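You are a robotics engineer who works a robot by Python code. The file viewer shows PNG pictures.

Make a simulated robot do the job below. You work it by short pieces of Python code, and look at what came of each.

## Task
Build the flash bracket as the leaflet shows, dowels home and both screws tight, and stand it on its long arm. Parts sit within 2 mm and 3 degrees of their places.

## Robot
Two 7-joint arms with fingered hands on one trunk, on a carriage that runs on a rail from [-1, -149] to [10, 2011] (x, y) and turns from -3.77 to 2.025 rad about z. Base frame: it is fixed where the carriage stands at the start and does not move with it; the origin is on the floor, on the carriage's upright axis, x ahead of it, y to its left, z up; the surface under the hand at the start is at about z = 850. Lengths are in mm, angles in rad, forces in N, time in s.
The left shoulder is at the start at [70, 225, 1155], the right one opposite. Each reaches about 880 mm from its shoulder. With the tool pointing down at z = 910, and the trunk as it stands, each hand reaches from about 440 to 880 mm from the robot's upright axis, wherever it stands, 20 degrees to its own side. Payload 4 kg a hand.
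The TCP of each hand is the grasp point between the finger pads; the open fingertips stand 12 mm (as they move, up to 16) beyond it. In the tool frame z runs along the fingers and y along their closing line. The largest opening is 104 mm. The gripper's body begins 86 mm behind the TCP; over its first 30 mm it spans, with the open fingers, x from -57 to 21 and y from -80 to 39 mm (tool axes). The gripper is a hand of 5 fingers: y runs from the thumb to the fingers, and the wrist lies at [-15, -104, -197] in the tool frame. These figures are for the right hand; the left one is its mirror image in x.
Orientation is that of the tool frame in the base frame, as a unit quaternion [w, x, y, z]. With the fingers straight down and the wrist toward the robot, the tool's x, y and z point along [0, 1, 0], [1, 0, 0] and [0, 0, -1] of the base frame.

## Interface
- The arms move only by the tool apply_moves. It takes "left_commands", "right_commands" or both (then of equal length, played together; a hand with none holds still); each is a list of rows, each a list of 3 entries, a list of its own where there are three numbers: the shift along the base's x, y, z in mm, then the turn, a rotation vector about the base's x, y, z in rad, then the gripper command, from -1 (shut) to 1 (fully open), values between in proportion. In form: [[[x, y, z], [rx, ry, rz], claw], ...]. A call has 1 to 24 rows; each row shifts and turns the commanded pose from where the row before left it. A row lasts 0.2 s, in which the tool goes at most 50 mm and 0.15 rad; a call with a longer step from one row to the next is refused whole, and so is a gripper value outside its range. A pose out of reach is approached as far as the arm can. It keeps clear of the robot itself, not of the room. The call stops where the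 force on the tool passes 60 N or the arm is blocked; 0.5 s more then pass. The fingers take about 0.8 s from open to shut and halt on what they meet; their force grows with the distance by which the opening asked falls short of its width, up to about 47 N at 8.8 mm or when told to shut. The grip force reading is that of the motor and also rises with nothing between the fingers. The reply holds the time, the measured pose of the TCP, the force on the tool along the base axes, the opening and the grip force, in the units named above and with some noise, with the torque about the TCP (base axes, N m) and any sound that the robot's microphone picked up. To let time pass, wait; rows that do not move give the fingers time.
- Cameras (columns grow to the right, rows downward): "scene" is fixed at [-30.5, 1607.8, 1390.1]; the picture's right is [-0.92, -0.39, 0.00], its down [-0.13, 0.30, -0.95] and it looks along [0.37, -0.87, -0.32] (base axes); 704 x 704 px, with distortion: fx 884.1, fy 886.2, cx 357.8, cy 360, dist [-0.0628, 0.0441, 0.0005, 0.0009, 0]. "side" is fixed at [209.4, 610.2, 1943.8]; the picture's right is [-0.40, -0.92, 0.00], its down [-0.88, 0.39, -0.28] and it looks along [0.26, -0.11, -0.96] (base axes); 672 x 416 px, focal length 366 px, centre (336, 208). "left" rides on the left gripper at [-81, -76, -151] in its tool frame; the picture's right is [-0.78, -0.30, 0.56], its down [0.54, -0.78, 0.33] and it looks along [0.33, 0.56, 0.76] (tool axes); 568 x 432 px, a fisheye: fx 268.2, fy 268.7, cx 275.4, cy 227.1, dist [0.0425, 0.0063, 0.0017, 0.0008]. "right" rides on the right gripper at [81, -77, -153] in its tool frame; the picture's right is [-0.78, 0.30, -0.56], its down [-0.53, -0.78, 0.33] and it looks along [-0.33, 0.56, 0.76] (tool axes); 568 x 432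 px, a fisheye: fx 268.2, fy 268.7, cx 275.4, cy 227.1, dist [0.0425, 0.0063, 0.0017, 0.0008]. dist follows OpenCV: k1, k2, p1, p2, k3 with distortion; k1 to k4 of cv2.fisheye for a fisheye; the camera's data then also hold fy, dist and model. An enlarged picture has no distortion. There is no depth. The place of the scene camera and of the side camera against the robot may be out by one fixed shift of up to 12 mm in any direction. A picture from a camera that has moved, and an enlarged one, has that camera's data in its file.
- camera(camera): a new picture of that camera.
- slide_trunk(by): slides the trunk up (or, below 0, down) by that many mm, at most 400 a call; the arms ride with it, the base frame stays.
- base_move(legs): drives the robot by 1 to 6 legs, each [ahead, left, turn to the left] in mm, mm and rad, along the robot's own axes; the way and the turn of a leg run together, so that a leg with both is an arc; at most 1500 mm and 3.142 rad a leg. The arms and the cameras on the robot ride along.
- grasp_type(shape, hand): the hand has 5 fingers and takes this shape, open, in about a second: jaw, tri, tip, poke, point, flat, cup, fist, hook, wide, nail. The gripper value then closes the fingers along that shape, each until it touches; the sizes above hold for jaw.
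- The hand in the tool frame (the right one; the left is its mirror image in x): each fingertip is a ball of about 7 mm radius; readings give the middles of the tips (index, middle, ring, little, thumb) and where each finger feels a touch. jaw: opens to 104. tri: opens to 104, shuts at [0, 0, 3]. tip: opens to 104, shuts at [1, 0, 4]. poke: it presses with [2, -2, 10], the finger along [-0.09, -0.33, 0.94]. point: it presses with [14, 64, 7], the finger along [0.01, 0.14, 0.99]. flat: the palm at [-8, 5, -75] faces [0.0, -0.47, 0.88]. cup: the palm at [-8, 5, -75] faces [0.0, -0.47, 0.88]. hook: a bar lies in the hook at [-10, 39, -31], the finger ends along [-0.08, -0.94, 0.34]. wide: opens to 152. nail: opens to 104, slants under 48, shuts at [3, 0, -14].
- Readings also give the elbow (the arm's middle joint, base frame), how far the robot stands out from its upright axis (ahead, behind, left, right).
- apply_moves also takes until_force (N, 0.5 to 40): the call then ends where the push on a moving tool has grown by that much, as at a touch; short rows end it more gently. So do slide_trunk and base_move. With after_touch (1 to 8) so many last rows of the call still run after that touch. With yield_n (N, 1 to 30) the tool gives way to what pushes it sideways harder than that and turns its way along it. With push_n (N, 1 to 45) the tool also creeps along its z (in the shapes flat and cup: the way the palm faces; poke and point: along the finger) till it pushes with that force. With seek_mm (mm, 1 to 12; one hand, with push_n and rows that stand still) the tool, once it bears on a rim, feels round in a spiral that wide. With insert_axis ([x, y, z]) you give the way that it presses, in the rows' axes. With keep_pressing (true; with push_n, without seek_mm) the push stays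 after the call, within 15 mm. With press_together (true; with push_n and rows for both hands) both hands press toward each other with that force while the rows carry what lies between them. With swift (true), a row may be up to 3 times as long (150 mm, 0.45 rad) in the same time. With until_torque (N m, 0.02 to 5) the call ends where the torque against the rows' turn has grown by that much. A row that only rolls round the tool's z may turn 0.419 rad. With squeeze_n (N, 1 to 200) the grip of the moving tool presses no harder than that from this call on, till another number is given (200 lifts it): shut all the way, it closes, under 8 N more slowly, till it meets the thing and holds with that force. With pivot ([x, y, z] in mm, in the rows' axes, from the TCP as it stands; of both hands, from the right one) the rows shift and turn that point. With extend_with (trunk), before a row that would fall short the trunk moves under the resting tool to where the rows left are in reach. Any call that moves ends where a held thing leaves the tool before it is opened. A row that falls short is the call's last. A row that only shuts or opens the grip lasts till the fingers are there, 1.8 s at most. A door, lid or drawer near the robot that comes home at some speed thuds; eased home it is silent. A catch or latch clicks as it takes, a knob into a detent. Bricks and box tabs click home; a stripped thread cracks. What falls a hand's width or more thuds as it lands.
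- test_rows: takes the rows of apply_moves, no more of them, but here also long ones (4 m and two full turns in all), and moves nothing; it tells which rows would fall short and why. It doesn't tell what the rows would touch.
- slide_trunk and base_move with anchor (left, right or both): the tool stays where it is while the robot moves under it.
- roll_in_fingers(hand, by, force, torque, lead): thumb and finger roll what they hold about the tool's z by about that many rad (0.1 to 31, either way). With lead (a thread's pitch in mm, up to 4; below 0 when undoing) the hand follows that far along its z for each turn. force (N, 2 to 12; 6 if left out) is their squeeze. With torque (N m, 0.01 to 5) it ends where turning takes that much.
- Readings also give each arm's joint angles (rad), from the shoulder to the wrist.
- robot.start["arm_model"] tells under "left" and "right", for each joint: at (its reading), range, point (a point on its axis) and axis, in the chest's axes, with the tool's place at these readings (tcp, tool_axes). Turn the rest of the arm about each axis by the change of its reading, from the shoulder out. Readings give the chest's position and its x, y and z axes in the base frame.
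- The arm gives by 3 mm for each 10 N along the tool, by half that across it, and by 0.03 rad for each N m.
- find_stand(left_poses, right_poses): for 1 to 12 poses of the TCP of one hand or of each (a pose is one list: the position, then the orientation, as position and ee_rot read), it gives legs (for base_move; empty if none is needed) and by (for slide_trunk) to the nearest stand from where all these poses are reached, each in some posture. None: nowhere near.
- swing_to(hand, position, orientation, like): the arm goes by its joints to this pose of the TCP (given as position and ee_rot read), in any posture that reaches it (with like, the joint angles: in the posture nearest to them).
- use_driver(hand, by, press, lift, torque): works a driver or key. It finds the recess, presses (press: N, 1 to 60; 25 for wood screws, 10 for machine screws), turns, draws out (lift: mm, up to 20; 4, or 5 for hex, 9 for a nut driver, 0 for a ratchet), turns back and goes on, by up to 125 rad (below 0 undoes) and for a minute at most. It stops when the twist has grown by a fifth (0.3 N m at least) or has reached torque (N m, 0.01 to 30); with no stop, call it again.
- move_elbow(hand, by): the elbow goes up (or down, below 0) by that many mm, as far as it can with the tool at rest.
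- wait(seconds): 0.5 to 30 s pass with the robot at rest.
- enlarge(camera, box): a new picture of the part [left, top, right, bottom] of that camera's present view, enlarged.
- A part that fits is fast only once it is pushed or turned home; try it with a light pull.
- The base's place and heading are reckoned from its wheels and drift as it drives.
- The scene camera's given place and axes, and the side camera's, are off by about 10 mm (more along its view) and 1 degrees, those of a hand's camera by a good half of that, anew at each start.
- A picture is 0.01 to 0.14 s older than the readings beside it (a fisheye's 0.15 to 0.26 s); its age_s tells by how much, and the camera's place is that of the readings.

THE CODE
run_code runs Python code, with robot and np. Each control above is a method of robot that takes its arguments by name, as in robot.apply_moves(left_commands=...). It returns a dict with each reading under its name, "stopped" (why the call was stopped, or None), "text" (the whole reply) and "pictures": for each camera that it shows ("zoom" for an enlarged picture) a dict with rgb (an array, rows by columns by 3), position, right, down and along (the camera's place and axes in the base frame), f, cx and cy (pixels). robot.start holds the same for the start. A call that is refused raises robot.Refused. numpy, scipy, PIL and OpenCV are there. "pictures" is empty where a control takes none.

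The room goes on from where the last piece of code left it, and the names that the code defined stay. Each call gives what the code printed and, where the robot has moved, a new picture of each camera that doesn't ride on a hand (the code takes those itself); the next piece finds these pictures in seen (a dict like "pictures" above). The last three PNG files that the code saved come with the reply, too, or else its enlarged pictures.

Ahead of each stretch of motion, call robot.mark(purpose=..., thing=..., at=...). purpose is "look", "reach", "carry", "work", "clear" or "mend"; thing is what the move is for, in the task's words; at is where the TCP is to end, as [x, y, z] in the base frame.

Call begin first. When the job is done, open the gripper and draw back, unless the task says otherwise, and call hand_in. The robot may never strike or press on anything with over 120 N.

Request:
begin()

```text
The code runs in /workdir/runs/start0.
t: 0.0
left_position: [429.5, 477.0, 1143.0]
left_ee_rot: [-0.001, 0.707, 0.707, 0.0]
left_force: [-0.4, 0.2, -0.5]
left_ft_torque: [0.02, 0.01, 0.02]
left_width: 103.6
left_gripper_force: 0.1
left_shape: jaw
left_fingertips: [[-5.7, 57.3, 2.5], [11.2, 58.8, 4.2], [27.9, 60.0, 0.0], [42.7, 57.4, -18.9], [-0.2, -58.7, 2.1]]
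left_joint angles: [0.169, 1.47, 0.534, 1.913, 1.504, -1.653, 0.29]
left_elbow: [88.0, 564.4, 1131.5]
right_position: [625.4, 15.9, 1180.7]
right_ee_rot: [0.0, 0.707, 0.707, 0.0]
right_force: [-0.4, -0.6, 0.1]
right_ft_torque: [-0.02, 0.04, -0.01]
right_width: 103.6
right_gripper_force: 0.1
right_shape: jaw
right_fingertips: [[5.8, 57.6, 2.6], [-11.3, 59.8, 3.9], [-29.0, 59.4, 0.0], [-43.2, 56.4, -19.7], [-0.5, -58.8, 1.7]]
right_joint angles: [1.883, 0.183, -1.342, 1.29, -1.932, 1.632, -2.084]
right_elbow: [387.7, -267.0, 1261.8]
trunk travel left (down, up): [-650.0, 290.0]
robot x, y, heading: [-1.5, 2.4, 0.001]
stands out: [701.0, 228.0, 2232.0, 369.0]
chest position: [-0.1, 0.0, 1155.9]
chest axes: [[1.0, 0.0, 0.0], [0.0, 1.0, 0.0], [0.0, 0.0, 1.0]]
at 0 s; pictures: scene, side
```

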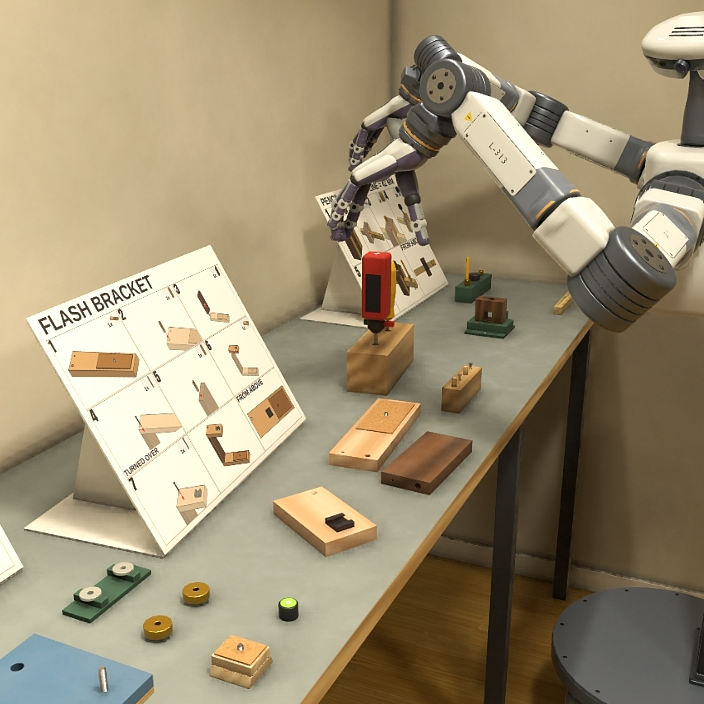

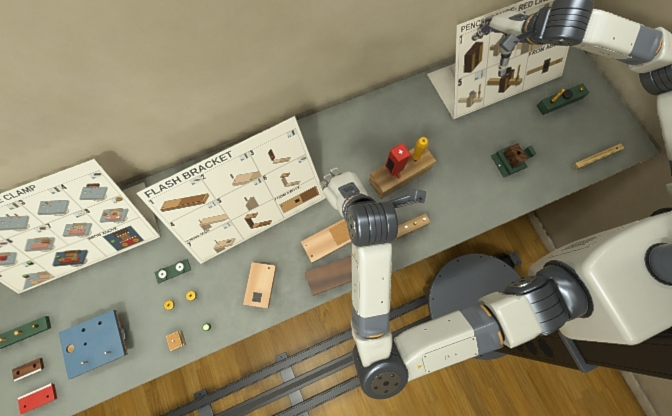

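```python
from PIL import Image
import cv2, json
print(robot.start.keys())
for k,v in robot.start['pictures'].items():
    print(k,{a:(b if a!='rgb' else b.shape) for a,b in v.items()})
def save(p,name):
    Image.fromarray(np.asarray(p['rgb']).astype(np.uint8)).save(name)
r=robot.enlarge(camera='scene',box=[20,240,320,560]); print(r['text']); save(r['pictures']['zoom'],'a.png')
print({a:(b if a!='rgb' else b.shape) for a,b in r['pictures']['zoom'].items()})
r=robot.enlarge(camera='scene',box=[260,320,500,560]); save(r['pictures']['zoom'],'b.png')
r=robot.enlarge(camera='side',box=[130,110,340,270]); save(r['pictures']['zoom'],'c.png')
```

```text
dict_keys(['stopped', 'text', 't', 'left_position', 'left_ee_rot', 'left_force', 'left_ft_torque', 'left_width', 'left_gripper_force', 'left_shape', 'left_fingertips', 'left_joint angles', 'left_elbow', 'right_position', 'right_ee_rot', 'right_force', 'right_ft_torque', 'right_width', 'right_gripper_force', 'right_shape', 'right_fingertips', 'right_joint angles', 'right_elbow', 'trunk travel left (down, up)', 'robot x, y, heading', 'stands out', 'chest position', 'chest axes', 'pictures', 'arm_model'])
scene {'position': array([ -30.5, 1607.8, 1390.1]), 'right': array([-0.9205, -0.3906,  0.    ]), 'down': array([-0.1257,  0.2962, -0.9468]), 'along': array([ 0.3699, -0.8716, -0.3217]), 'f': 884.1, 'cx': 357.8, 'cy': 360.0, 'fy': 886.2, 'dist': array([-0.0628,  0.0441,  0.0005,  0.0009,  0.    ]), 'model': 'radial', 'age_s': 0.076, 'rgb': (704, 704, 3)}
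right {'position': array([ 549.9,   97.2, 1331.9]), 'right': array([ 0.298 , -0.7756,  0.5564]), 'down': array([-0.7759, -0.5363, -0.3321]), 'along': array([ 0.556 , -0.3328, -0.7617]), 'f': 268.2, 'cx': 275.4, 'cy': 227.1, 'fy': 268.7, 'dist': array([0.0425, 0.0063, 0.0017, 0.0008]), 'model': 'fisheye', 'age_s': 0.167, 'rgb': (432, 568, 3)}
left {'position': array([ 354. ,  395.9, 1294.9]), 'right': array([-0.2965, -0.7758, -0.5569]), 'down': array([-0.7772,  0.5349, -0.3314]), 'along': array([ 0.5551,  0.3346, -0.7616]), 'f': 268.2, 'cx': 275.4, 'cy': 227.1, 'fy': 268.7, 'dist': array([0.0425, 0.0063, 0.0017, 0.0008]), 'model': 'fisheye', 'age_s': 0.176, 'rgb': (432, 568, 3)}
side {'position': array([ 209.4,  610.2, 1943.8]), 'right': array([-0.4034, -0.915 ,  0.    ]), 'down': array([-0.8775,  0.3869, -0.2834]), 'along': array([ 0.2593, -0.1143, -0.959 ]), 'f': 366.4, 'cx': 336.0, 'cy': 208.0, 'age_s': 0.087, 'rgb': (416, 672, 3)}
2.18 times; it has an f, cx and cy of its own
{'position': array([ -30.5, 1607.8, 1390.1]), 'right': array([-0.9205, -0.3906,  0.    ]), 'down': array([-0.1257,  0.2962, -0.9468]), 'along': array([ 0.3699, -0.8716, -0.3217]), 'f': 1929.0, 'cx': 766.1, 'cy': 263.8, 'age_s': 0.076, 'rgb': (704, 704, 3)}
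at 0 s; pictures: a.png, b.png, c.png
```

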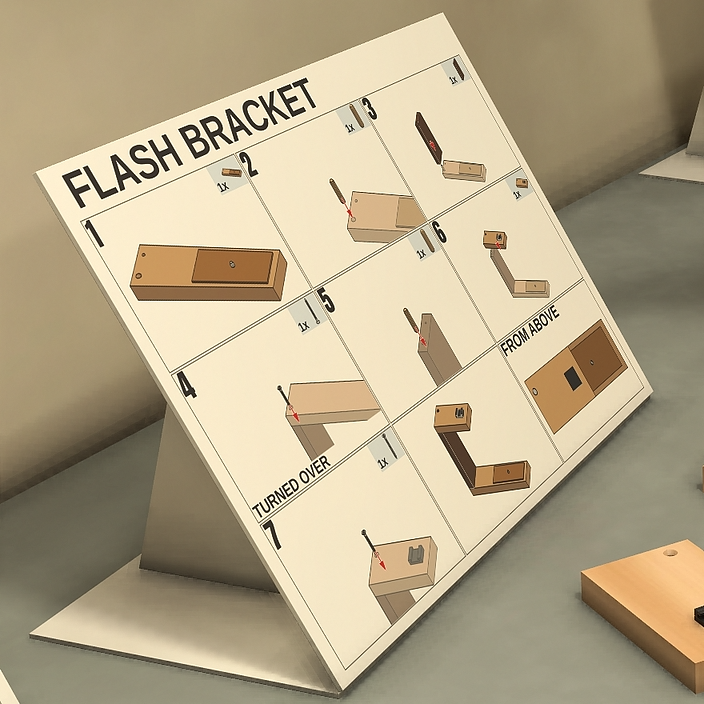

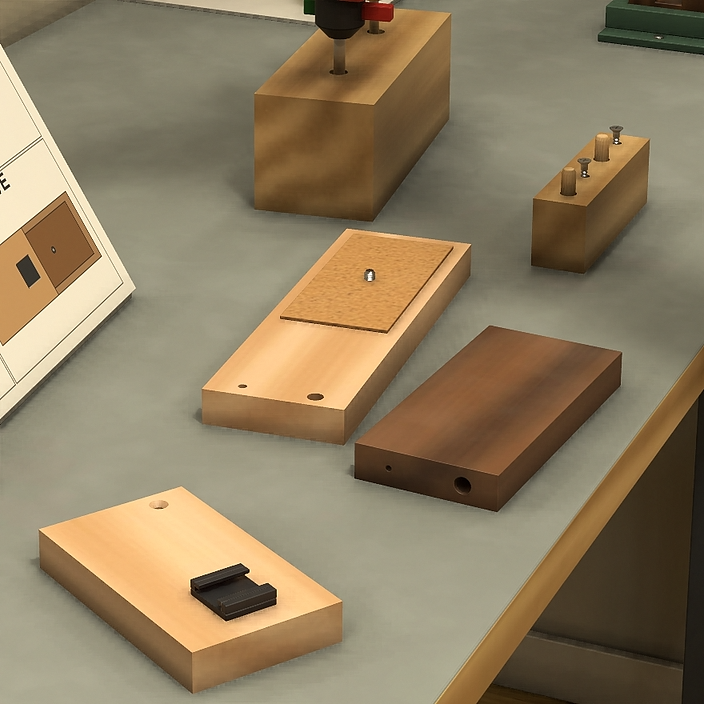

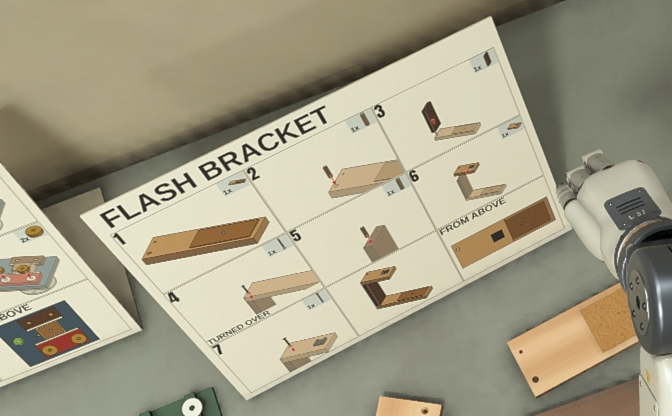

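```python
Z=lambda cam,box: robot.enlarge(camera=cam,box=box)['pictures']['zoom']
def proj(p,X):
    X=np.atleast_2d(np.asarray(X,float))-p['position']
    x=X@p['right'];y=X@p['down'];z=X@p['along']
    fy=p.get('fy',p['f'])
    if p.get('model')=='fisheye':
        r=np.hypot(x,y); th=np.arctan2(r,z); k=p['dist']
        td=th*(1+k[0]*th**2+k[1]*th**4+k[2]*th**6+k[3]*th**8)
        s=td/np.maximum(r,1e-9); return np.c_[p['f']*x*s+p['cx'],fy*y*s+p['cy']]
    x=x/z;y=y/z
    if p.get('model')=='radial':
        k1,k2,p1,p2,k3=p['dist']; r2=x*x+y*y; d=1+k1*r2+k2*r2**2+k3*r2**3
        x,y=x*d+2*p1*x*y+p2*(r2+2*x*x), y*d+p1*(r2+2*y*y)+2*p2*x*y
    return np.c_[p['f']*x+p['cx'],fy*y+p['cy']]
def ray(p,uv):
    uv=np.atleast_2d(np.asarray(uv,float)); fy=p.get('fy',p['f'])
    K=np.array([[p['f'],0,p['cx']],[0,fy,p['cy']],[0,0,1.]])
    if p.get('model')=='fisheye':
        n=cv2.fisheye.undistortPoints(uv.reshape(-1,1,2),K,np.array(p['dist'],float)).reshape(-1,2)
    elif p.get('model')=='radial':
        n=cv2.undistortPoints(uv.reshape(-1,1,2),K,np.array(p['dist'],float)).reshape(-1,2)
    else: n=np.c_[(uv[:,0]-p['cx'])/p['f'],(uv[:,1]-p['cy'])/fy]
    d=n[:,:1]*p['right']+n[:,1:]*p['down']+p['along']
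    return d/np.linalg.norm(d,axis=1,keepdims=True)
def onz(p,uv,z):
    d=ray(p,uv); t=(z-p['position'][2])/d[:,2]; return p['position']+d*t[:,None]
def tri(obs):
    A=np.zeros((3,3));b=np.zeros(3)
    for p,uv in obs:
        d=ray(p,uv)[0];M=np.eye(3)-np.outer(d,d);A+=M;b+=M@p['position']
    X=np.linalg.solve(A,b)
    return X,[float(np.linalg.norm(np.cross(X-p['position'],ray(p,uv)[0]))) for p,uv in obs]
za=Z('scene',[20,240,320,560])
quad=np.array([[35,171],[443,12],[653,397],[342,692]],float)
dirs=ray(za,quad)
# homography from leaflet plane to directions
Wd,Hd=1800,1400
n=np.c_[dirs@za['right']/(dirs@za['along']),dirs@za['down']/(dirs@za['along'])]
Hm=cv2.getPerspectiveTransform(np.float32([[0,0],[Wd,0],[Wd,Hd],[0,Hd]]),np.float32(n))
out=np.zeros((Hd,Wd,3),np.uint8)
for x0 in range(20,320,100):
  for y0 in range(240,560,100):
    z=Z('scene',[x0-5,y0-5,x0+110,y0+110])
    K=np.array([[z['f'],0,z['cx']],[0,z['f'],z['cy']],[0,0,1]])
    M=K@Hm
    w=cv2.warpPerspective(z['rgb'],M,(Wd,Hd),flags=cv2.WARP_INVERSE_MAP|cv2.INTER_LINEAR)
    m=cv2.warpPerspective(np.pad(np.ones((690,690),np.uint8),7),M,(Wd,Hd),flags=cv2.WARP_INVERSE_MAP|cv2.INTER_NEAREST)
    out[m>0]=w[m>0]
Image.fromarray(out[150:620]).save('a.png');Image.fromarray(out[550:1020]).save('b.png');Image.fromarray(out[930:1400]).save('c.png')
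```

```text
at 0 s; pictures: a.png, b.png, c.png
```

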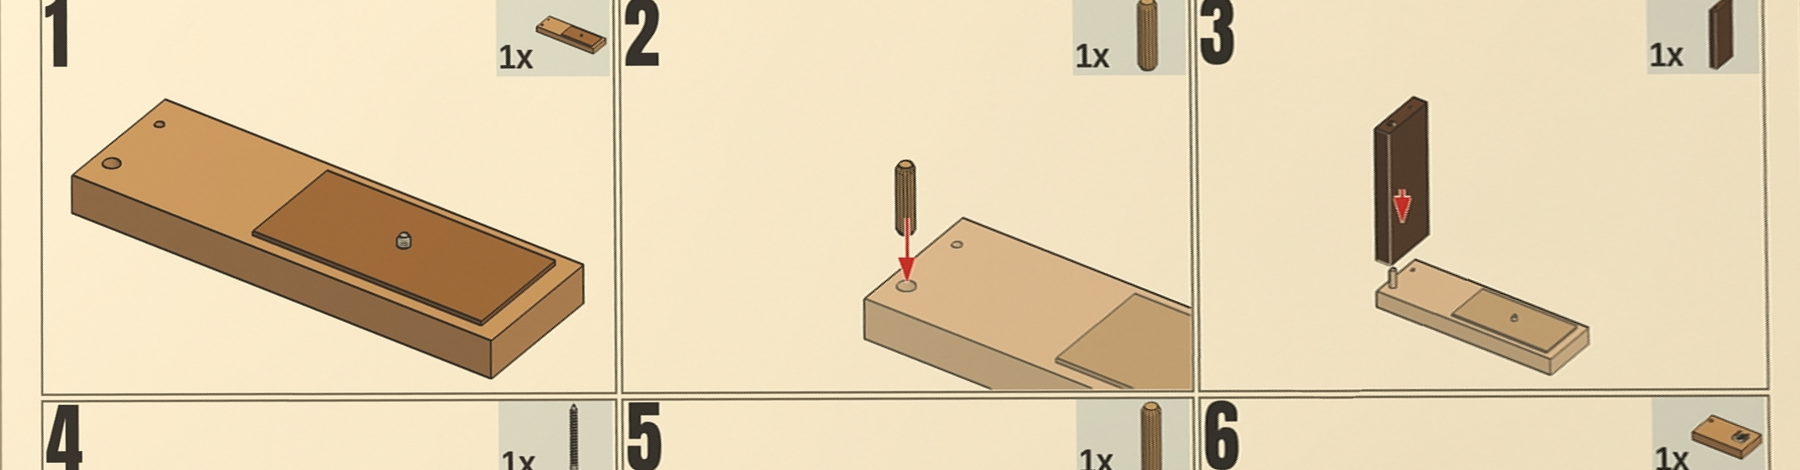

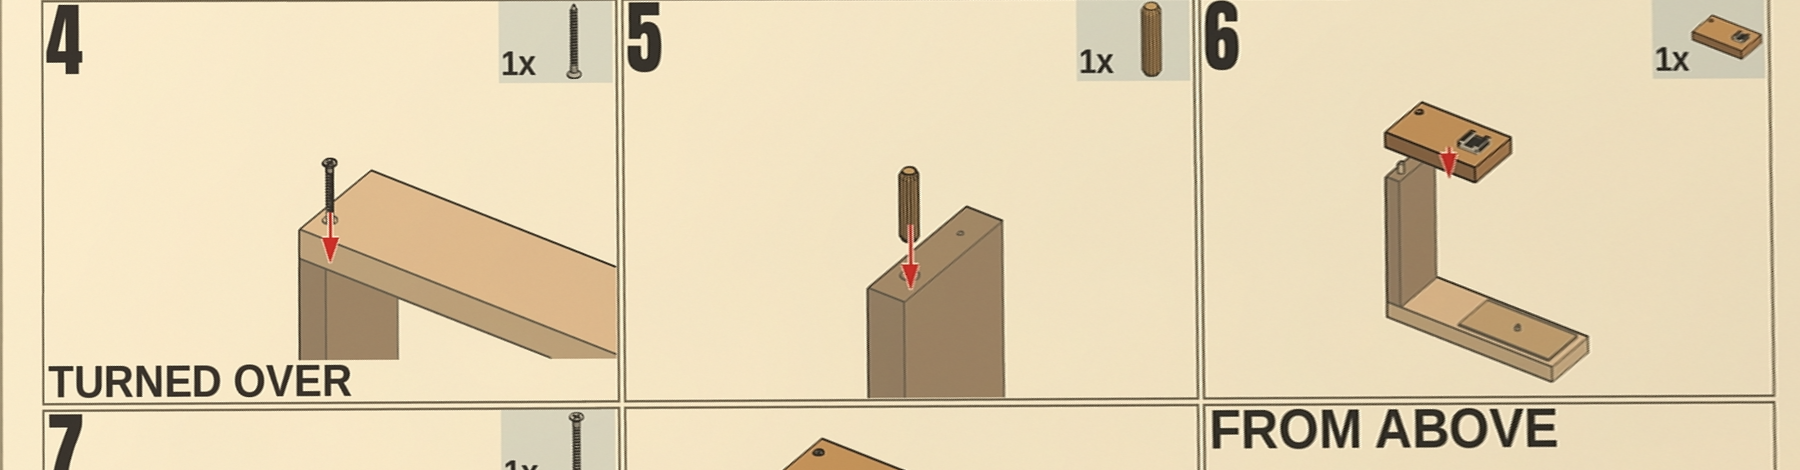

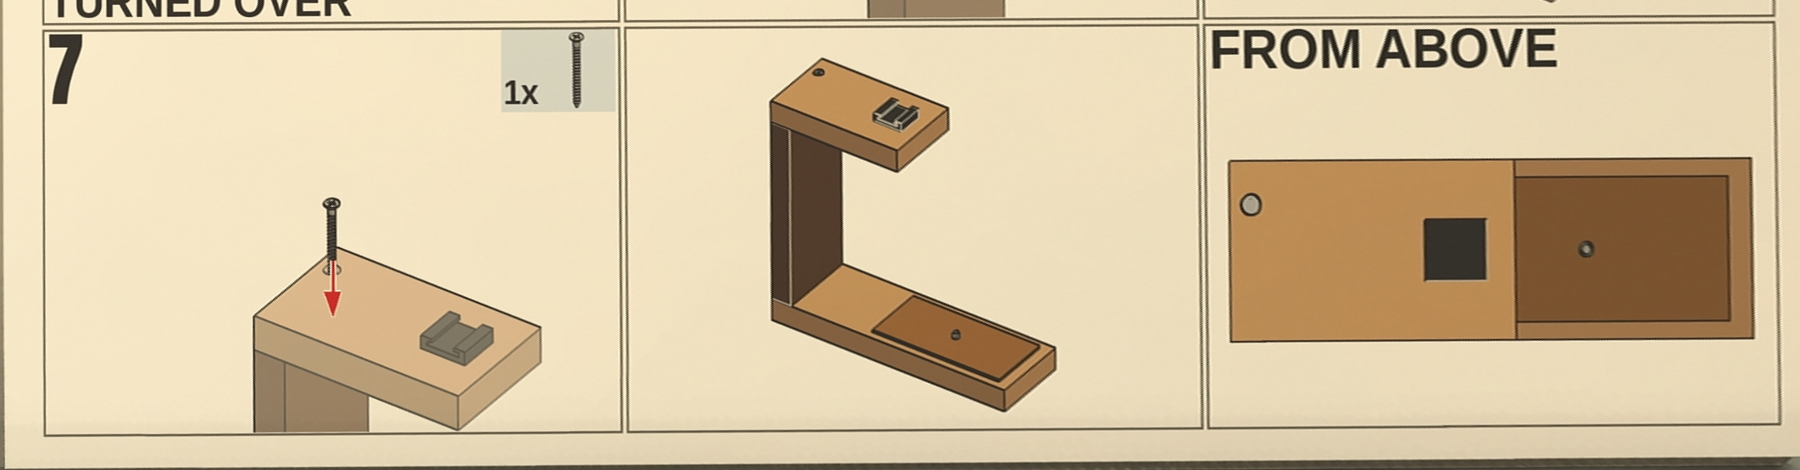

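```python
L0=robot.camera(camera='left')['pictures']['left']; R0=robot.camera(camera='right')['pictures']['right']
im=np.hstack([L0['rgb'],R0['rgb']]); Image.fromarray(im).resize((1704,648),Image.LANCZOS).save('a.png')
z1=Z('scene',[310,235,470,395]); save(z1,'b.png')
z2=Z('side',[350,120,470,250]); save(z2,'c.png')
print(json.dumps(robot.start['arm_model'],default=lambda o:np.asarray(o).tolist()))
```

```text
{"left": {"at": [0.16965, 1.46904, 0.53337, 1.91306, 1.5043, -1.65248, 0.28972], "range": [[-1.15192, 2.96706], [-0.40143, 2.56563], [-2.56563, 2.56563], [0.03491, 2.51327], [-2.86234, 2.86234], [-2.00713, 2.00713], [-3.00197, 3.00197]], "point": [[70.0, 155.0, 0.0], [70.0, 225.0, 0.0], [71.7, 326.5, -10.2], [91.1, 564.3, -21.2], [169.6, 554.1, 46.8], [324.8, 492.1, 186.1], [357.9, 492.0, 142.2]], "axis": [[0.0, -1.0, 0.0], [0.9856, 0.0, 0.1689], [-0.0172, -0.9948, 0.1002], [0.6458, -0.0875, -0.7585], [-0.7133, 0.2852, -0.6402], [-0.2289, -0.9582, -0.1719], [-0.602, 0.0006, 0.7985]], "slides": [false, false, false, false, false, false, false], "tcp": [429.2, 477.0, -11.1], "tool_axes": [[0.0009, 1.0, -0.0001], [1.0, -0.0009, 0.0002], [0.0002, -0.0001, -1.0]]}, "right": {"at": [1.88356, 0.18396, -1.34146, 1.29032, -1.93138, 1.63241, -2.08427], "range": [[-1.15192, 2.96706], [-0.40143, 2.56563], [-2.56563, 2.56563], [0.03491, 2.51327], [-2.86234, 2.86234], [-2.00713, 2.00713], [-3.00197, 3.00197]], "point": [[70.0, -155.0, 0.0], [70.0, -225.0, 0.0], [165.4, -243.7, 30.9], [390.0, -268.0, 108.3], [443.7, -187.8, 147.8], [520.9, 1.4, 222.7], [554.0, 1.4, 178.8]], "axis": [[0.0, -1.0, 0.0], [0.3077, 0.0, -0.9515], [0.9354, -0.1829, 0.3025], [-0.3392, -0.2235, 0.9138], [0.3545, 0.8694, 0.3442], [-0.6957, 0.4912, -0.5242], [0.6018, 0.0, -0.7986]], "slides": [false, false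, false, false, false, false, false], "tcp": [625.3, 16.4, 25.5], "tool_axes": [[0.0, 1.0, 0.0001], [1.0, 0.0, 0.0], [0.0, 0.0001, -1.0]]}}
at 0 s; pictures: a.png, b.png, c.png
```

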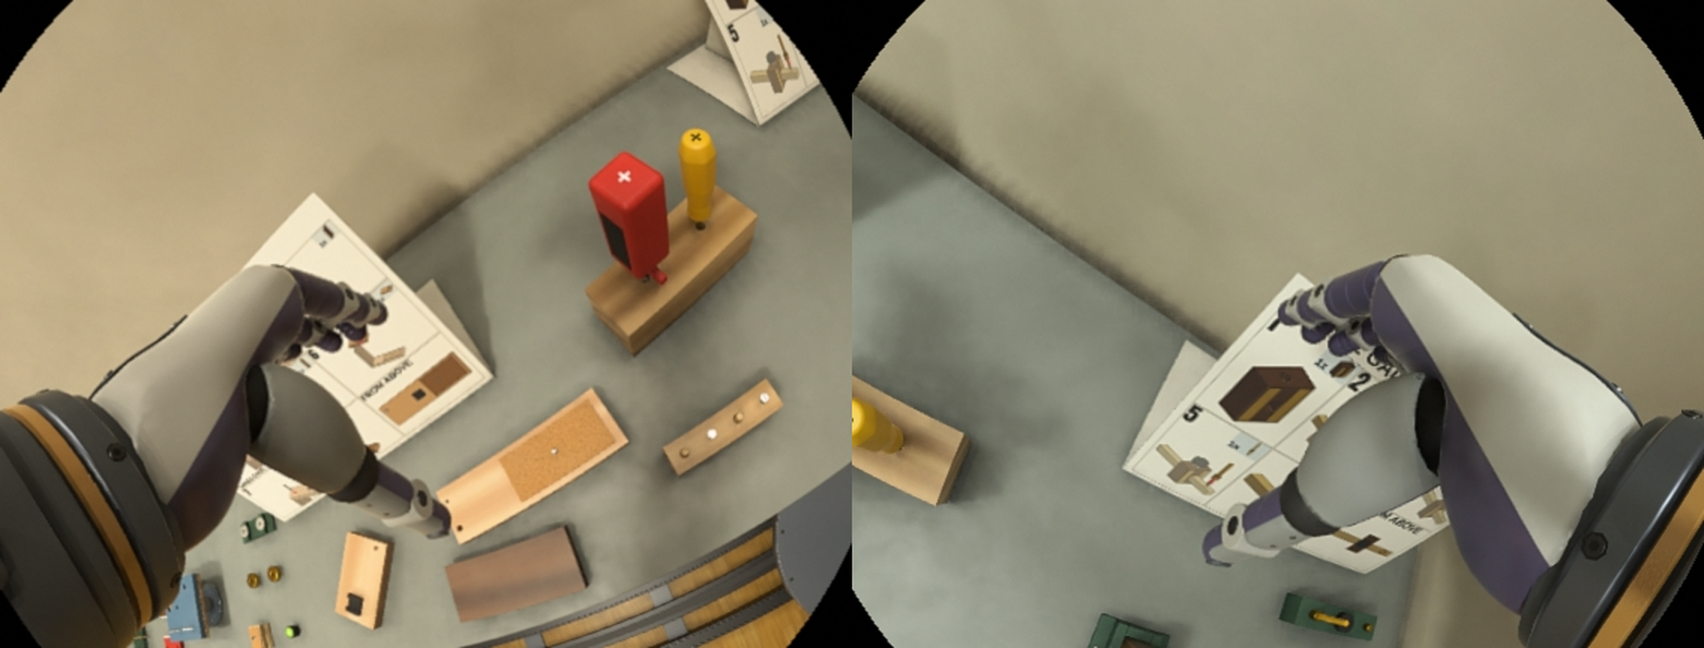

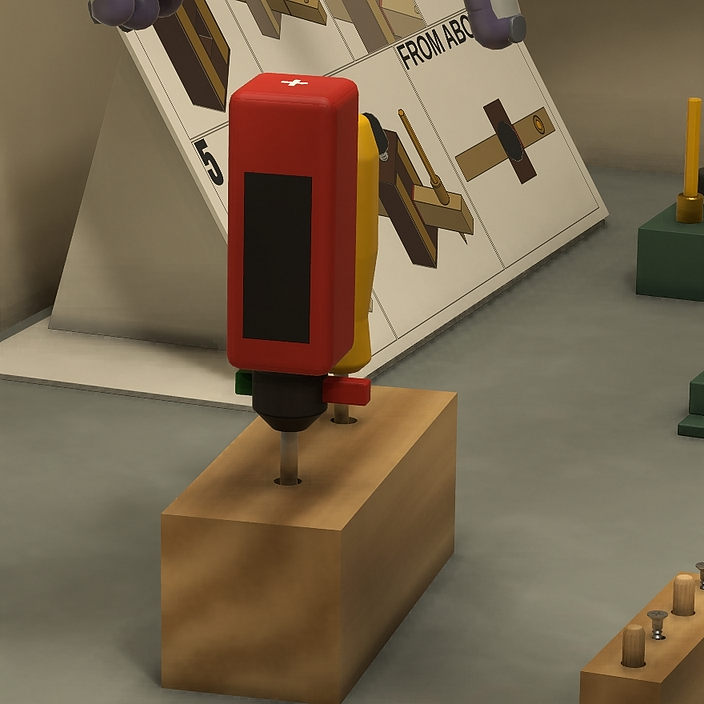

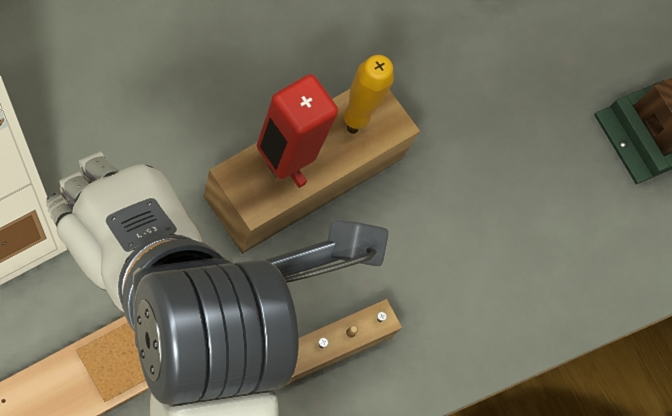

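```python
zs1=Z('scene',[320,385,480,500]); save(zs1,'a.png')
zl1=Z('left',[280,240,440,420]); save(zl1,'b.png')
zl2=Z('left',[380,70,540,330]); save(zl2,'c.png')
for z in (zs1,zl1,zl2): print({a:(b if a!='rgb' else b.shape) for a,b in z.items()})
```

```text
{'position': array([ -30.5, 1607.8, 1390.1]), 'right': array([-0.9205, -0.3906,  0.    ]), 'down': array([-0.1257,  0.2962, -0.9468]), 'along': array([ 0.3699, -0.8716, -0.3217]), 'f': 3882.2, 'cx': 166.1, 'cy': -10.2, 'age_s': 0.076, 'rgb': (704, 704, 3)}
{'position': array([ 354. ,  395.9, 1294.9]), 'right': array([-0.2965, -0.7758, -0.5569]), 'down': array([-0.7772,  0.5349, -0.3314]), 'along': array([ 0.5551,  0.3346, -0.7616]), 'f': 613.8, 'cx': 23.2, 'cy': -29.7, 'age_s': 0.176, 'rgb': (568, 568, 3)}
{'position': array([ 354. ,  395.9, 1294.9]), 'right': array([-0.2965, -0.7758, -0.5569]), 'down': array([-0.7772,  0.5349, -0.3314]), 'along': array([ 0.5551,  0.3346, -0.7616]), 'f': 372.6, 'cx': -92.2, 'cy': 354.9, 'age_s': 0.176, 'rgb': (568, 568, 3)}
at 0 s; pictures: a.png, b.png, c.png
```

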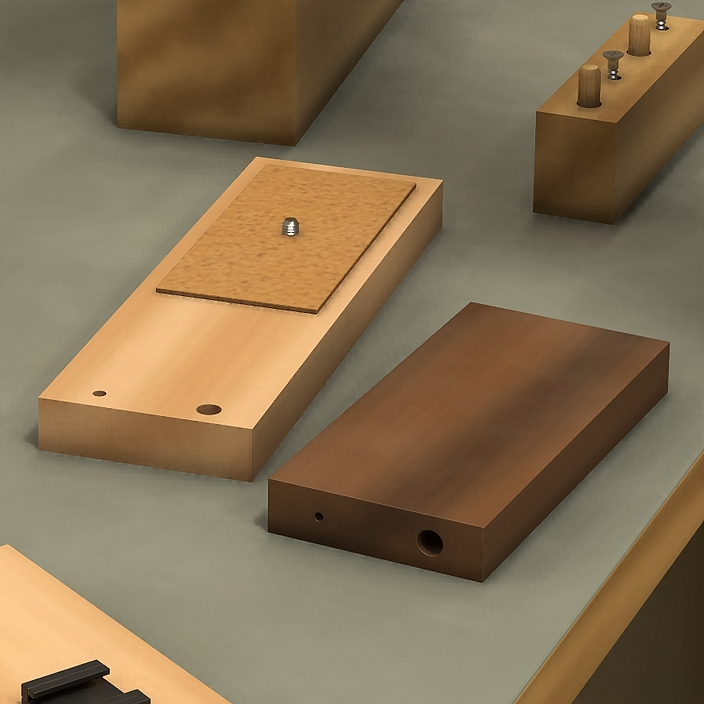

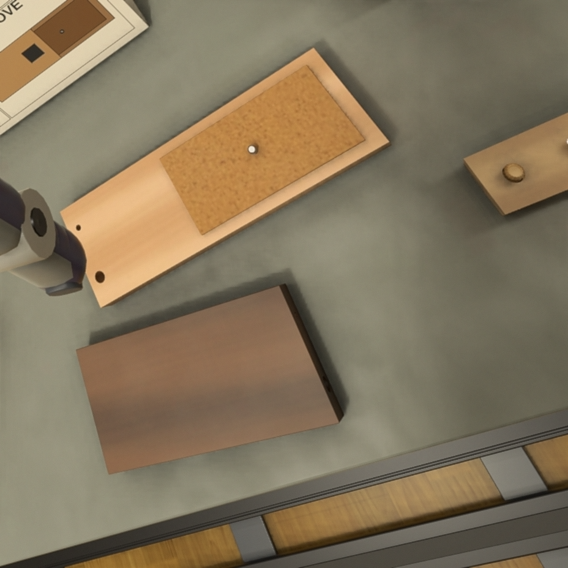

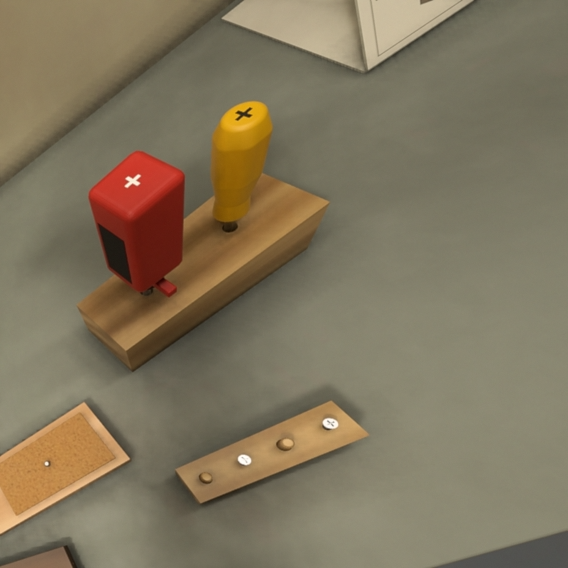

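```python
np.set_printoptions(precision=2,suppress=True,linewidth=150)
pts={'A_nl':((39,398),(61,211)),'A_nr':((253,430),(101,307)),'A_fr':((443,180),(389,143)),'A_fl':((256,156),(314,48)),
'A_dh':((208.5,409.5),(100,277)),'A_sh':((99.5,393.3),(79,227.5)),
'B_nl':((268,479),(77,350)),'B_nr':((484,528),(108,473)),'B_fr':((670,342),(339,422)),'B_fl':((471,302),(281,285)),
'H_nl':((536,112),(464,159)),'H_nr':((615,123),(504,214)),'D1':((590,67),(513,171))}
P={}
for k,(a,b) in pts.items():
    P[k],e=tri([(zs1,a),(zl1,b)]); print(k,P[k],np.round(e,1))
for a,b in [('A_nl','A_nr'),('A_nr','A_fr'),('A_fr','A_fl'),('A_fl','A_nl'),('B_nl','B_nr'),('B_nr','B_fr'),('B_fr','B_fl'),('B_fl','B_nl'),('A_dh','A_sh')]:
    print(a,b,np.linalg.norm(P[a]-P[b]))
zc=Z('scene',[265,475,385,565]); save(zc,'a.png')
zsd=Z('side',[235,205,365,320]); save(zsd,'b.png')
zl3=Z('left',[205,340,285,430]); save(zl3,'c.png')
```

```text
A_nl [446.14 611.03 885.25] [10.6 10.6]
A_nr [378.95 606.04 883.61] [12.5 12.5]
A_fr [393.23 399.41 887.85] [16. 16.]
A_fl [459.43 405.42 890.83] [14.1 14.1]
A_dh [395.82 599.07 884.64] [11.9 11.9]
A_sh [430.33 601.53 885.46] [11. 11.]
B_nl [362.3  634.1  882.38] [11.9 11.9]
B_nr [295.05 639.93 880.63] [13.9 13.9]
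B_fr [283.49 496.75 881.29] [16.9 16.9]
B_fl [350.77 491.24 883.96] [15.1 15.1]
H_nl [369.17 373.48 907.07] [17.1 17.1]
H_nr [341.   373.2  905.81] [17.9 17.9]
D1 [354.96 359.82 920.85] [18. 18.]
A_nl A_nr 67.39359747531532
A_nr A_fr 207.1675673784285
A_fr A_fl 66.53436950135982
A_fl A_nl 206.11729377421443
B_nl B_nr 67.53162745165464
B_nr B_fr 143.64070619597297
B_fr B_fl 67.5587905707332
B_fl B_nl 143.3305155641239
A_dh A_sh 34.60541432811437
at 0 s; pictures: a.png, b.png, c.png
```

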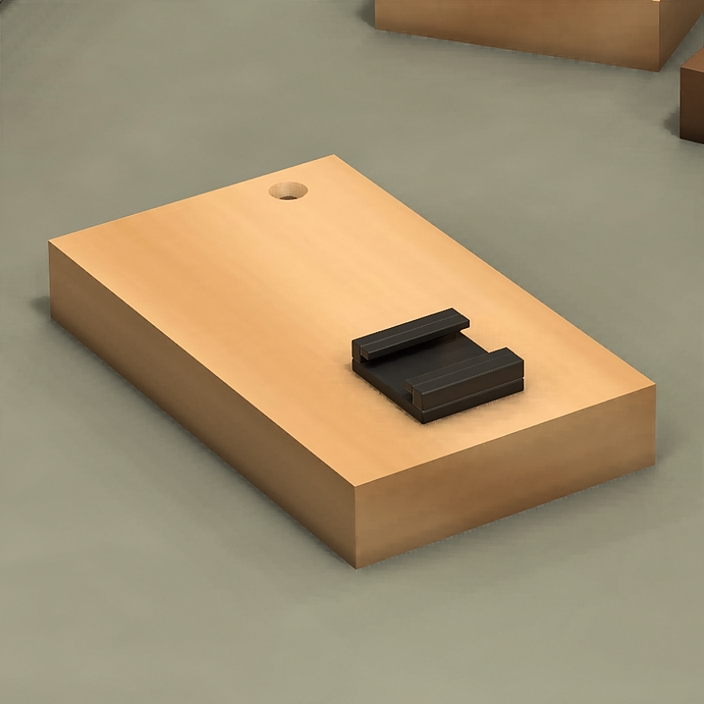

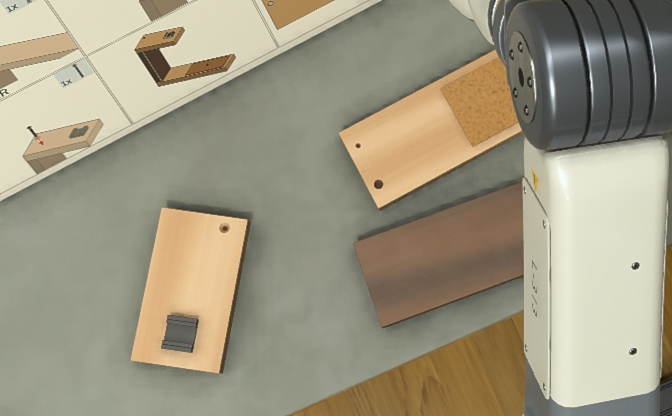

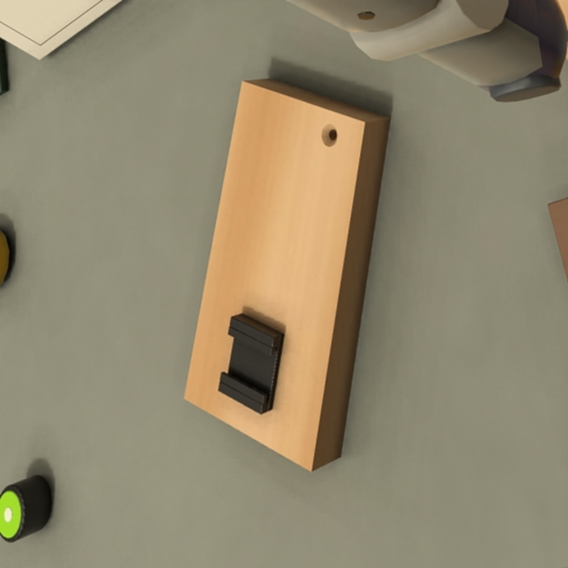

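```python
from scipy.optimize import least_squares
from scipy.spatial.transform import Rotation as Ro
from scipy.ndimage import map_coordinates, gaussian_filter
def Rz(a): c,s=np.cos(a),np.sin(a); return np.array([[c,-s,0],[s,c,0],[0,0,1.]])
def rv(v): return Ro.from_rotvec(v).as_matrix()
def q2R(q): return Ro.from_quat([q[1],q[2],q[3],q[0]]).as_matrix()
def R2q(R): q=Ro.from_matrix(R).as_quat(); return [q[3],q[0],q[1],q[2]]
def corr(p,c):
    R=np.c_[p['right'],p['down'],p['along']]; u,_,vt=np.linalg.svd(R); R=u@vt
    R2=R@rv(c[3:6]); q=dict(p); q['position']=p['position']+R@c[:3]; q['right'],q['down'],q['along']=R2.T; return q
# board frames: origin at middle of hole end, bottom; u along the board away from the hole end, v to the left of u
def obj(par,n,loc):
    x,y,a=par[n][:3]; return np.array([x,y,par['zt'][0]])+np.atleast_2d(loc)@Rz(a).T
man=[] # (cam,pic,fn,uv)
def A_(u,v,w): return lambda q:obj(q,'A',[u*q['dA'][0],v*q['W'][0]/2,w*q['dA'][1]])
def B_(u,v,w): return lambda q:obj(q,'B',[u*q['dB'][0],v*q['W'][0]/2,w*q['dB'][1]])
def C_(u,v,w): return lambda q:obj(q,'C',[u*q['dC'][0],v*q['W'][0]/2,w*q['dC'][1]])
def H_(u,v,w): return lambda q:obj(q,'H',[u*q['dH'][0],v*q['dH'][1]/2,w*q['dH'][2]])
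def K_(u,v,w): return lambda q:obj(q,'K',[u*q['dK'][0],v*q['dK'][1]/2,w*q['dK'][2]])
Adh=lambda q:obj(q,'A',[q['hA'][0],q['hA'][1],q['dA'][1]]); Ash=lambda q:obj(q,'A',[q['hA'][2],q['hA'][3],q['dA'][1]])
Bdh=lambda q:obj(q,'B',[0,q['hB'][0],q['hB'][1]]); Bsh=lambda q:obj(q,'B',[0,q['hB'][2],q['hB'][3]])
Csh=lambda q:obj(q,'C',[q['hC'][0],q['hC'][1],q['dC'][1]])
F=lambda n:(lambda q:q[n][None,:3])
for f,uv in [(A_(0,1,1),(39,398)),(A_(0,-1,1),(253,430)),(A_(1,-1,1),(443,180)),(A_(1,1,1),(256,156)),(A_(0,1,0),(39,449)),(A_(0,-1,0),(252,482)),(A_(1,-1,0),(442,227)),(Adh,(208.5,409.5)),(Ash,(99.5,393.3)),
  (B_(0,1,1),(268,479)),(B_(0,-1,1),(484,528)),(B_(1,-1,1),(670,342)),(B_(1,1,1),(471,302)),(B_(0,1,0),(268,532)),(B_(0,-1,0),(482,582)),(B_(1,-1,0),(668,392)),(Bdh,(430,542.5)),(Bsh,(319,516.5)),
  (H_(0,1,1),(536,112)),(H_(0,-1,1),(615,123)),(H_(0,1,0),(533,212)),(H_(0,-1,0),(611,224)),(K_(0,1,0),(118,127)),(K_(0,-1,0),(295,146)),(F('D1'),(590,67)),(F('S1'),(613,54)),(F('D2'),(640,16)),(F('S2'),(662,6))]: man.append(('scene',zs1,f,uv))
for f,uv in [(C_(0,-1,1),(48,240)),(C_(0,1,1),(334,154)),(C_(1,1,1),(656,384)),(C_(1,-1,1),(355,487)),(C_(0,-1,0),(51,318)),(C_(1,-1,0),(357,569)),(C_(1,1,0),(655,464)),(Csh,(288,190))]: man.append(('scene',zc,f,uv))
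for f,uv in [(K_(0,1,1),(161,514)),(K_(0,-1,1),(341,530)),(K_(1,-1,1),(457,393)),(K_(1,-1,0),(453,551)),(K_(0,1,0),(163,687)),(F('E'),(294,83)),(F('Eh'),(288,482))]: man.append(('scene',z1,f,uv))
for f,uv in [(A_(0,1,1),(61,211)),(A_(0,-1,1),(101,307)),(A_(1,-1,1),(389,143)),(A_(1,1,1),(314,48)),(Adh,(100,277)),(Ash,(79,227.5)),(B_(0,1,1),(77,350)),(B_(0,-1,1),(108,473)),(B_(1,-1,1),(339,422)),(B_(1,1,1),(281,285)),(H_(0,1,1),(464,159)),(H_(0,-1,1),(504,214)),(F('D1'),(513,171))]: man.append(('left',zl1,f,uv))
for f,uv in [(H_(0,1,1),(175,470)),(H_(0,-1,1),(201,503)),(H_(1,-1,1),(368,435)),(H_(1,1,1),(331,401)),(F('S1'),(244.5,460)),(F('D2'),(286,443.5)),(F('S2'),(330.5,423.5)),(K_(0,1,1),(78,308)),(K_(0,-1,1),(127,350)),(K_(1,-1,1),(330,203)),(K_(0,-1,0),(133,371)),(F('E'),(133,181)),(F('Y'),(244,114))]: man.append(('left',zl2,f,uv))
for f,uv in [(C_(0,-1,1),(243,81)),(C_(0,1,1),(365,122)),(C_(1,1,1),(312,471)),(C_(1,-1,1),(184,399)),(C_(0,1,0),(389,118)),(C_(1,1,0),(341,456)),(Csh,(329.5,135))]: man.append(('left',zl3,f,uv))
for f,uv in [(A_(0,1,1),(338,133)),(A_(0,-1,1),(379,208)),(Adh,(378.5,184.5)),(Ash,(358,146)),(B_(0,1,1),(354,242)),(B_(0,-1,1),(382,327)),(C_(0,-1,1),(162,208)),(C_(0,1,1),(247,219)),(C_(1,1,1),(220,373)),(C_(1,-1,1),(131,360)),(Csh,(224,228.5))]: man.append(('side',zsd,f,uv))
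for f,uv in [(K_(0,1,1),(209,171)),(K_(0,-1,1),(249,232)),(K_(1,-1,1),(420,130)),(K_(0,-1,0),(243,252)),(F('E'),(306.5,102)),(F('Y'),(379.5,66)),(H_(1,1,1),(387,298)),(H_(1,-1,1),(402,327)),(F('S1'),(323,342.5)),(F('D2'),(352,331)),(F('S2'),(382,316.5))]: man.append(('side',z2,f,uv))
par={'scene':np.zeros(6),'side':np.zeros(6),'left':np.zeros(6),'right':np.zeros(6),'zt':np.array([850.]),'W':np.array([68.]),
'A':np.array([412,608,-1.5]),'B':np.array([328,637,-1.65]),'C':np.array([450,750,2.6]),'H':np.array([355,373,-1.57]),'K':np.array([490,340,-1.5]),
'dA':np.array([207,18.]),'dB':np.array([143,18.]),'dC':np.array([115,18.]),'dH':np.array([120,28,35.]),'dK':np.array([150,50,60.]),
'hA':np.array([9,-17,9,17.]),'hB':np.array([-17,9,17,9.]),'hC':np.array([9,17.]),
'D1':np.array([355,360,900.]),'S1':np.array([355,330,900.]),'D2':np.array([355,300,900.]),'S2':np.array([355,270,900.]),'E':np.array([490,300,1040.]),'Eh':np.array([490,300,910.]),'Y':np.array([490,230,1030.])}
def solve(par,keys,resf,loss='soft_l1',**kw):
    sz=[len(par[k]) for k in keys]; x0=np.concatenate([par[k] for k in keys])
    def un(x):
        q=dict(par);i=0
        for k,s in zip(keys,sz): q[k]=x[i:i+s];i+=s
        return q
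    r=least_squares(lambda x:resf(un(x)),x0,loss=loss,x_scale='jac',**kw)
    try: sd=np.sqrt(np.diag(np.linalg.pinv(r.jac.T@r.jac)))
    except Exception: sd=x0*0
    S={};i=0
    for k,s in zip(keys,sz): S[k]=sd[i:i+s];i+=s
    return un(r.x),S,r
sig={'scene':np.r_[[10,10,14],[0.014]*3],'side':np.r_[[10,10,14],[0.014]*3],'left':np.r_[[4,4,6],[0.007]*3],'right':np.r_[[4,4,6],[0.007]*3]}
def res0(q):
    out=[];cache={}
    for cam,p,f,uv in man:
        if id(p) not in cache: cache[id(p)]=corr(p,q[cam])
        out.append(proj(cache[id(p)],f(q))[0]-uv)
    for c in sig: out.append(q[c]/sig[c])
    out.append((q['zt']-850)/3); out.append([(q['Eh'][2]-q['zt'][0]-q['dK'][2])/0.1])
    return np.concatenate(out)
par,S,r=solve(par,list(par),res0)
np.set_printoptions(precision=3)
for k in par: print(k,par[k],S[k])
print(np.sqrt(np.mean(r.fun**2)),np.abs(r.fun).max())
```

```text
scene [-0.119 17.085  1.024  0.002 -0.021 -0.008] [ 6.966  3.331 11.609  0.001  0.005  0.002]
side [ -3.97  -11.932  12.027  -0.005  -0.004  -0.002] [ 5.885  7.376 10.127  0.006  0.005  0.005]
left [-0.352  0.3   -9.569  0.     0.006  0.002] [3.535 3.87  6.167 0.004 0.003 0.004]
right [ 0.  0. -0. -0. -0.  0.] [4.    4.    6.    0.007 0.007 0.007]
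zt [849.935] [2.88]
W [69.74] [0.645]
A [421.17  620.854  -1.483] [4.708 4.267 0.005]
B [334.348 648.95   -1.635] [4.898 4.188 0.006]
C [438.228 747.659   2.591] [4.668 4.451 0.006]
H [366.05  372.481  -1.561] [5.117 4.754 0.007]
K [518.782 351.14   -1.435] [4.948 5.119 0.006]
dA [219.367  17.758] [2.055 0.27 ]
dB [149.612  17.409] [1.436 0.282]
dC [119.621  17.989] [1.103 0.236]
dH [119.958  29.345  38.498] [1.241 0.398 0.497]
dK [189.63   69.505  69.336] [1.892 0.728 0.705]
hA [  8.755 -17.832   8.925  18.049] [0.546 0.373 0.549 0.378]
hB [-17.992   8.838  17.906   8.857] [0.396 0.387 0.398 0.391]
hC [ 8.888 17.999] [0.338 0.327]
D1 [366.197 358.171 902.812] [5.147 4.83  2.861]
S1 [367.137 327.304 897.567] [5.212 5.003 2.87 ]
D2 [365.997 299.513 903.65 ] [5.277 5.168 2.873]
S2 [367.462 266.928 897.201] [5.344 5.351 2.877]
E [ 524.677  299.202 1075.151] [5.049 5.328 3.195]
Eh [525.658 299.79  919.271] [5.094 5.579 2.835]
Y [ 539.029  218.528 1047.003] [5.495 6.025 4.458]
0.549916612733453 2.595541643539889
at 0 s; pictures: none, as the robot has not moved
```

```python
par.update(W=np.array([70.]),dA=np.array([220,18.]),dB=np.array([150,18.]),dC=np.array([120,18.]),hA=np.array([9,-18,9,18.]),hB=np.array([-18,9,18,9.]),hC=np.array([9,18.]))
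keys=[k for k in par if k not in('W','dA','dB','dC','hA','hB','hC')]
par,S,r=solve(par,keys,res0)
for k in keys: print(k,par[k],S[k])
print(np.sqrt(np.mean(r.fun**2)),np.abs(r.fun).max())
sc=corr(robot.start['pictures']['scene'],par['scene']); sd=corr(robot.start['pictures']['side'],par['side'])
print('edge',onz(sc,[(300,703),(448,500),(590,318)],850), onz(corr(zsd,par['side']),[(290,415),(520,311)],850))
print('leaflet foot',onz(corr(za,par['scene']),[(342,692),(653,397),(30,637)],850))
print('leaflet top',tri([(corr(za,par['scene']),(443,12)),(sd,(295,117))]),tri([(corr(za,par['scene']),(35,171)),(sd,(137,191))]))
def onplane(p,uv,X0,n):
    d=ray(p,uv); t=((np.asarray(X0)-p['position'])@n)/(d@n); return p['position']+d*t[:,None]
c1=corr(z1,par['scene']); nn=np.r_[c1['along'][:2],0]; nn/=np.linalg.norm(nn)
print('driver',onplane(c1,[(294,83),(290,362),(290,408),(289,428),(288,482),(229,200),(358,200),(370,392),(236,380),(279,460),(298,460)],par['E'],nn))
zz=Z('left',[365,340,405,400]); save(zz,'a.png')
zz=Z('scene',[435,355,495,415]); save(zz,'b.png')
zz=Z('scene',[345,295,410,360]); save(zz,'c.png')
```

```text
scene [ 0.367 16.189 -2.808  0.001 -0.02  -0.008] [6.962 3.234 3.954 0.001 0.005 0.002]
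side [ -4.253 -11.757   8.606  -0.005  -0.002  -0.002] [5.834 7.321 3.6   0.006 0.005 0.005]
left [ -0.288  -0.076 -11.534   0.001   0.008   0.002] [3.545 3.752 4.529 0.004 0.003 0.004]
right [-0.  0.  0. -0.  0. -0.] [4.    4.    6.    0.007 0.007 0.007]
zt [849.694] [2.843]
A [420.606 620.065  -1.483] [4.636 4.268 0.005]
B [333.411 648.29   -1.635] [4.626 4.177 0.006]
C [437.788 747.134   2.592] [4.634 4.308 0.006]
H [365.182 370.842  -1.562] [4.911 4.211 0.007]
K [518.487 349.349  -1.435] [4.965 4.474 0.006]
dH [120.401  29.456  38.777] [0.612 0.3   0.356]
dK [190.424  69.744  69.603] [0.791 0.378 0.33 ]
D1 [365.309 356.575 902.94 ] [4.941 4.233 2.883]
S1 [366.258 325.557 897.66 ] [5.006 4.272 2.891]
D2 [365.113 297.656 903.76 ] [5.067 4.305 2.896]
S2 [366.573 264.922 897.276] [5.135 4.321 2.897]
E [ 524.418  297.479 1075.817] [5.064 4.453 2.887]
Eh [525.408 297.801 919.296] [5.113 4.732 2.863]
Y [ 538.625  216.617 1047.972] [5.522 4.788 4.309]
0.5840559431247268 2.607552315295038
edge [[ 268.427 1064.365  850.   ]
 [ 272.75   653.944  850.   ]
 [ 261.259 -269.359  850.   ]] [[266.481 743.265 850.   ]
 [266.676 544.784 850.   ]]
leaflet foot [[519.986 913.159 850.   ]
 [555.546 498.526 850.   ]
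 [707.145 936.39  850.   ]]
leaflet top (array([ 704.255,  512.949, 1114.936]), [0.4578942044844824, 0.4578942044843812]) (array([ 670.529,  929.21 , 1114.77 ]), [1.3310824914403483, 1.3310824914404473])
driver [[ 524.408  297.475 1075.782]
 [ 525.001  297.742  967.51 ]
 [ 524.871  297.683  949.16 ]
 [ 525.165  297.815  941.136]
 [ 525.364  297.905  919.332]
 [ 546.443  307.384 1030.968]
 [ 502.054  287.422 1031.032]
 [ 496.934  285.12   955.6  ]
 [ 543.819  306.204  960.32 ]
 [ 528.592  299.357  928.235]
 [ 521.908  296.35   928.245]]
at 0 s; pictures: a.png, b.png, c.png
```

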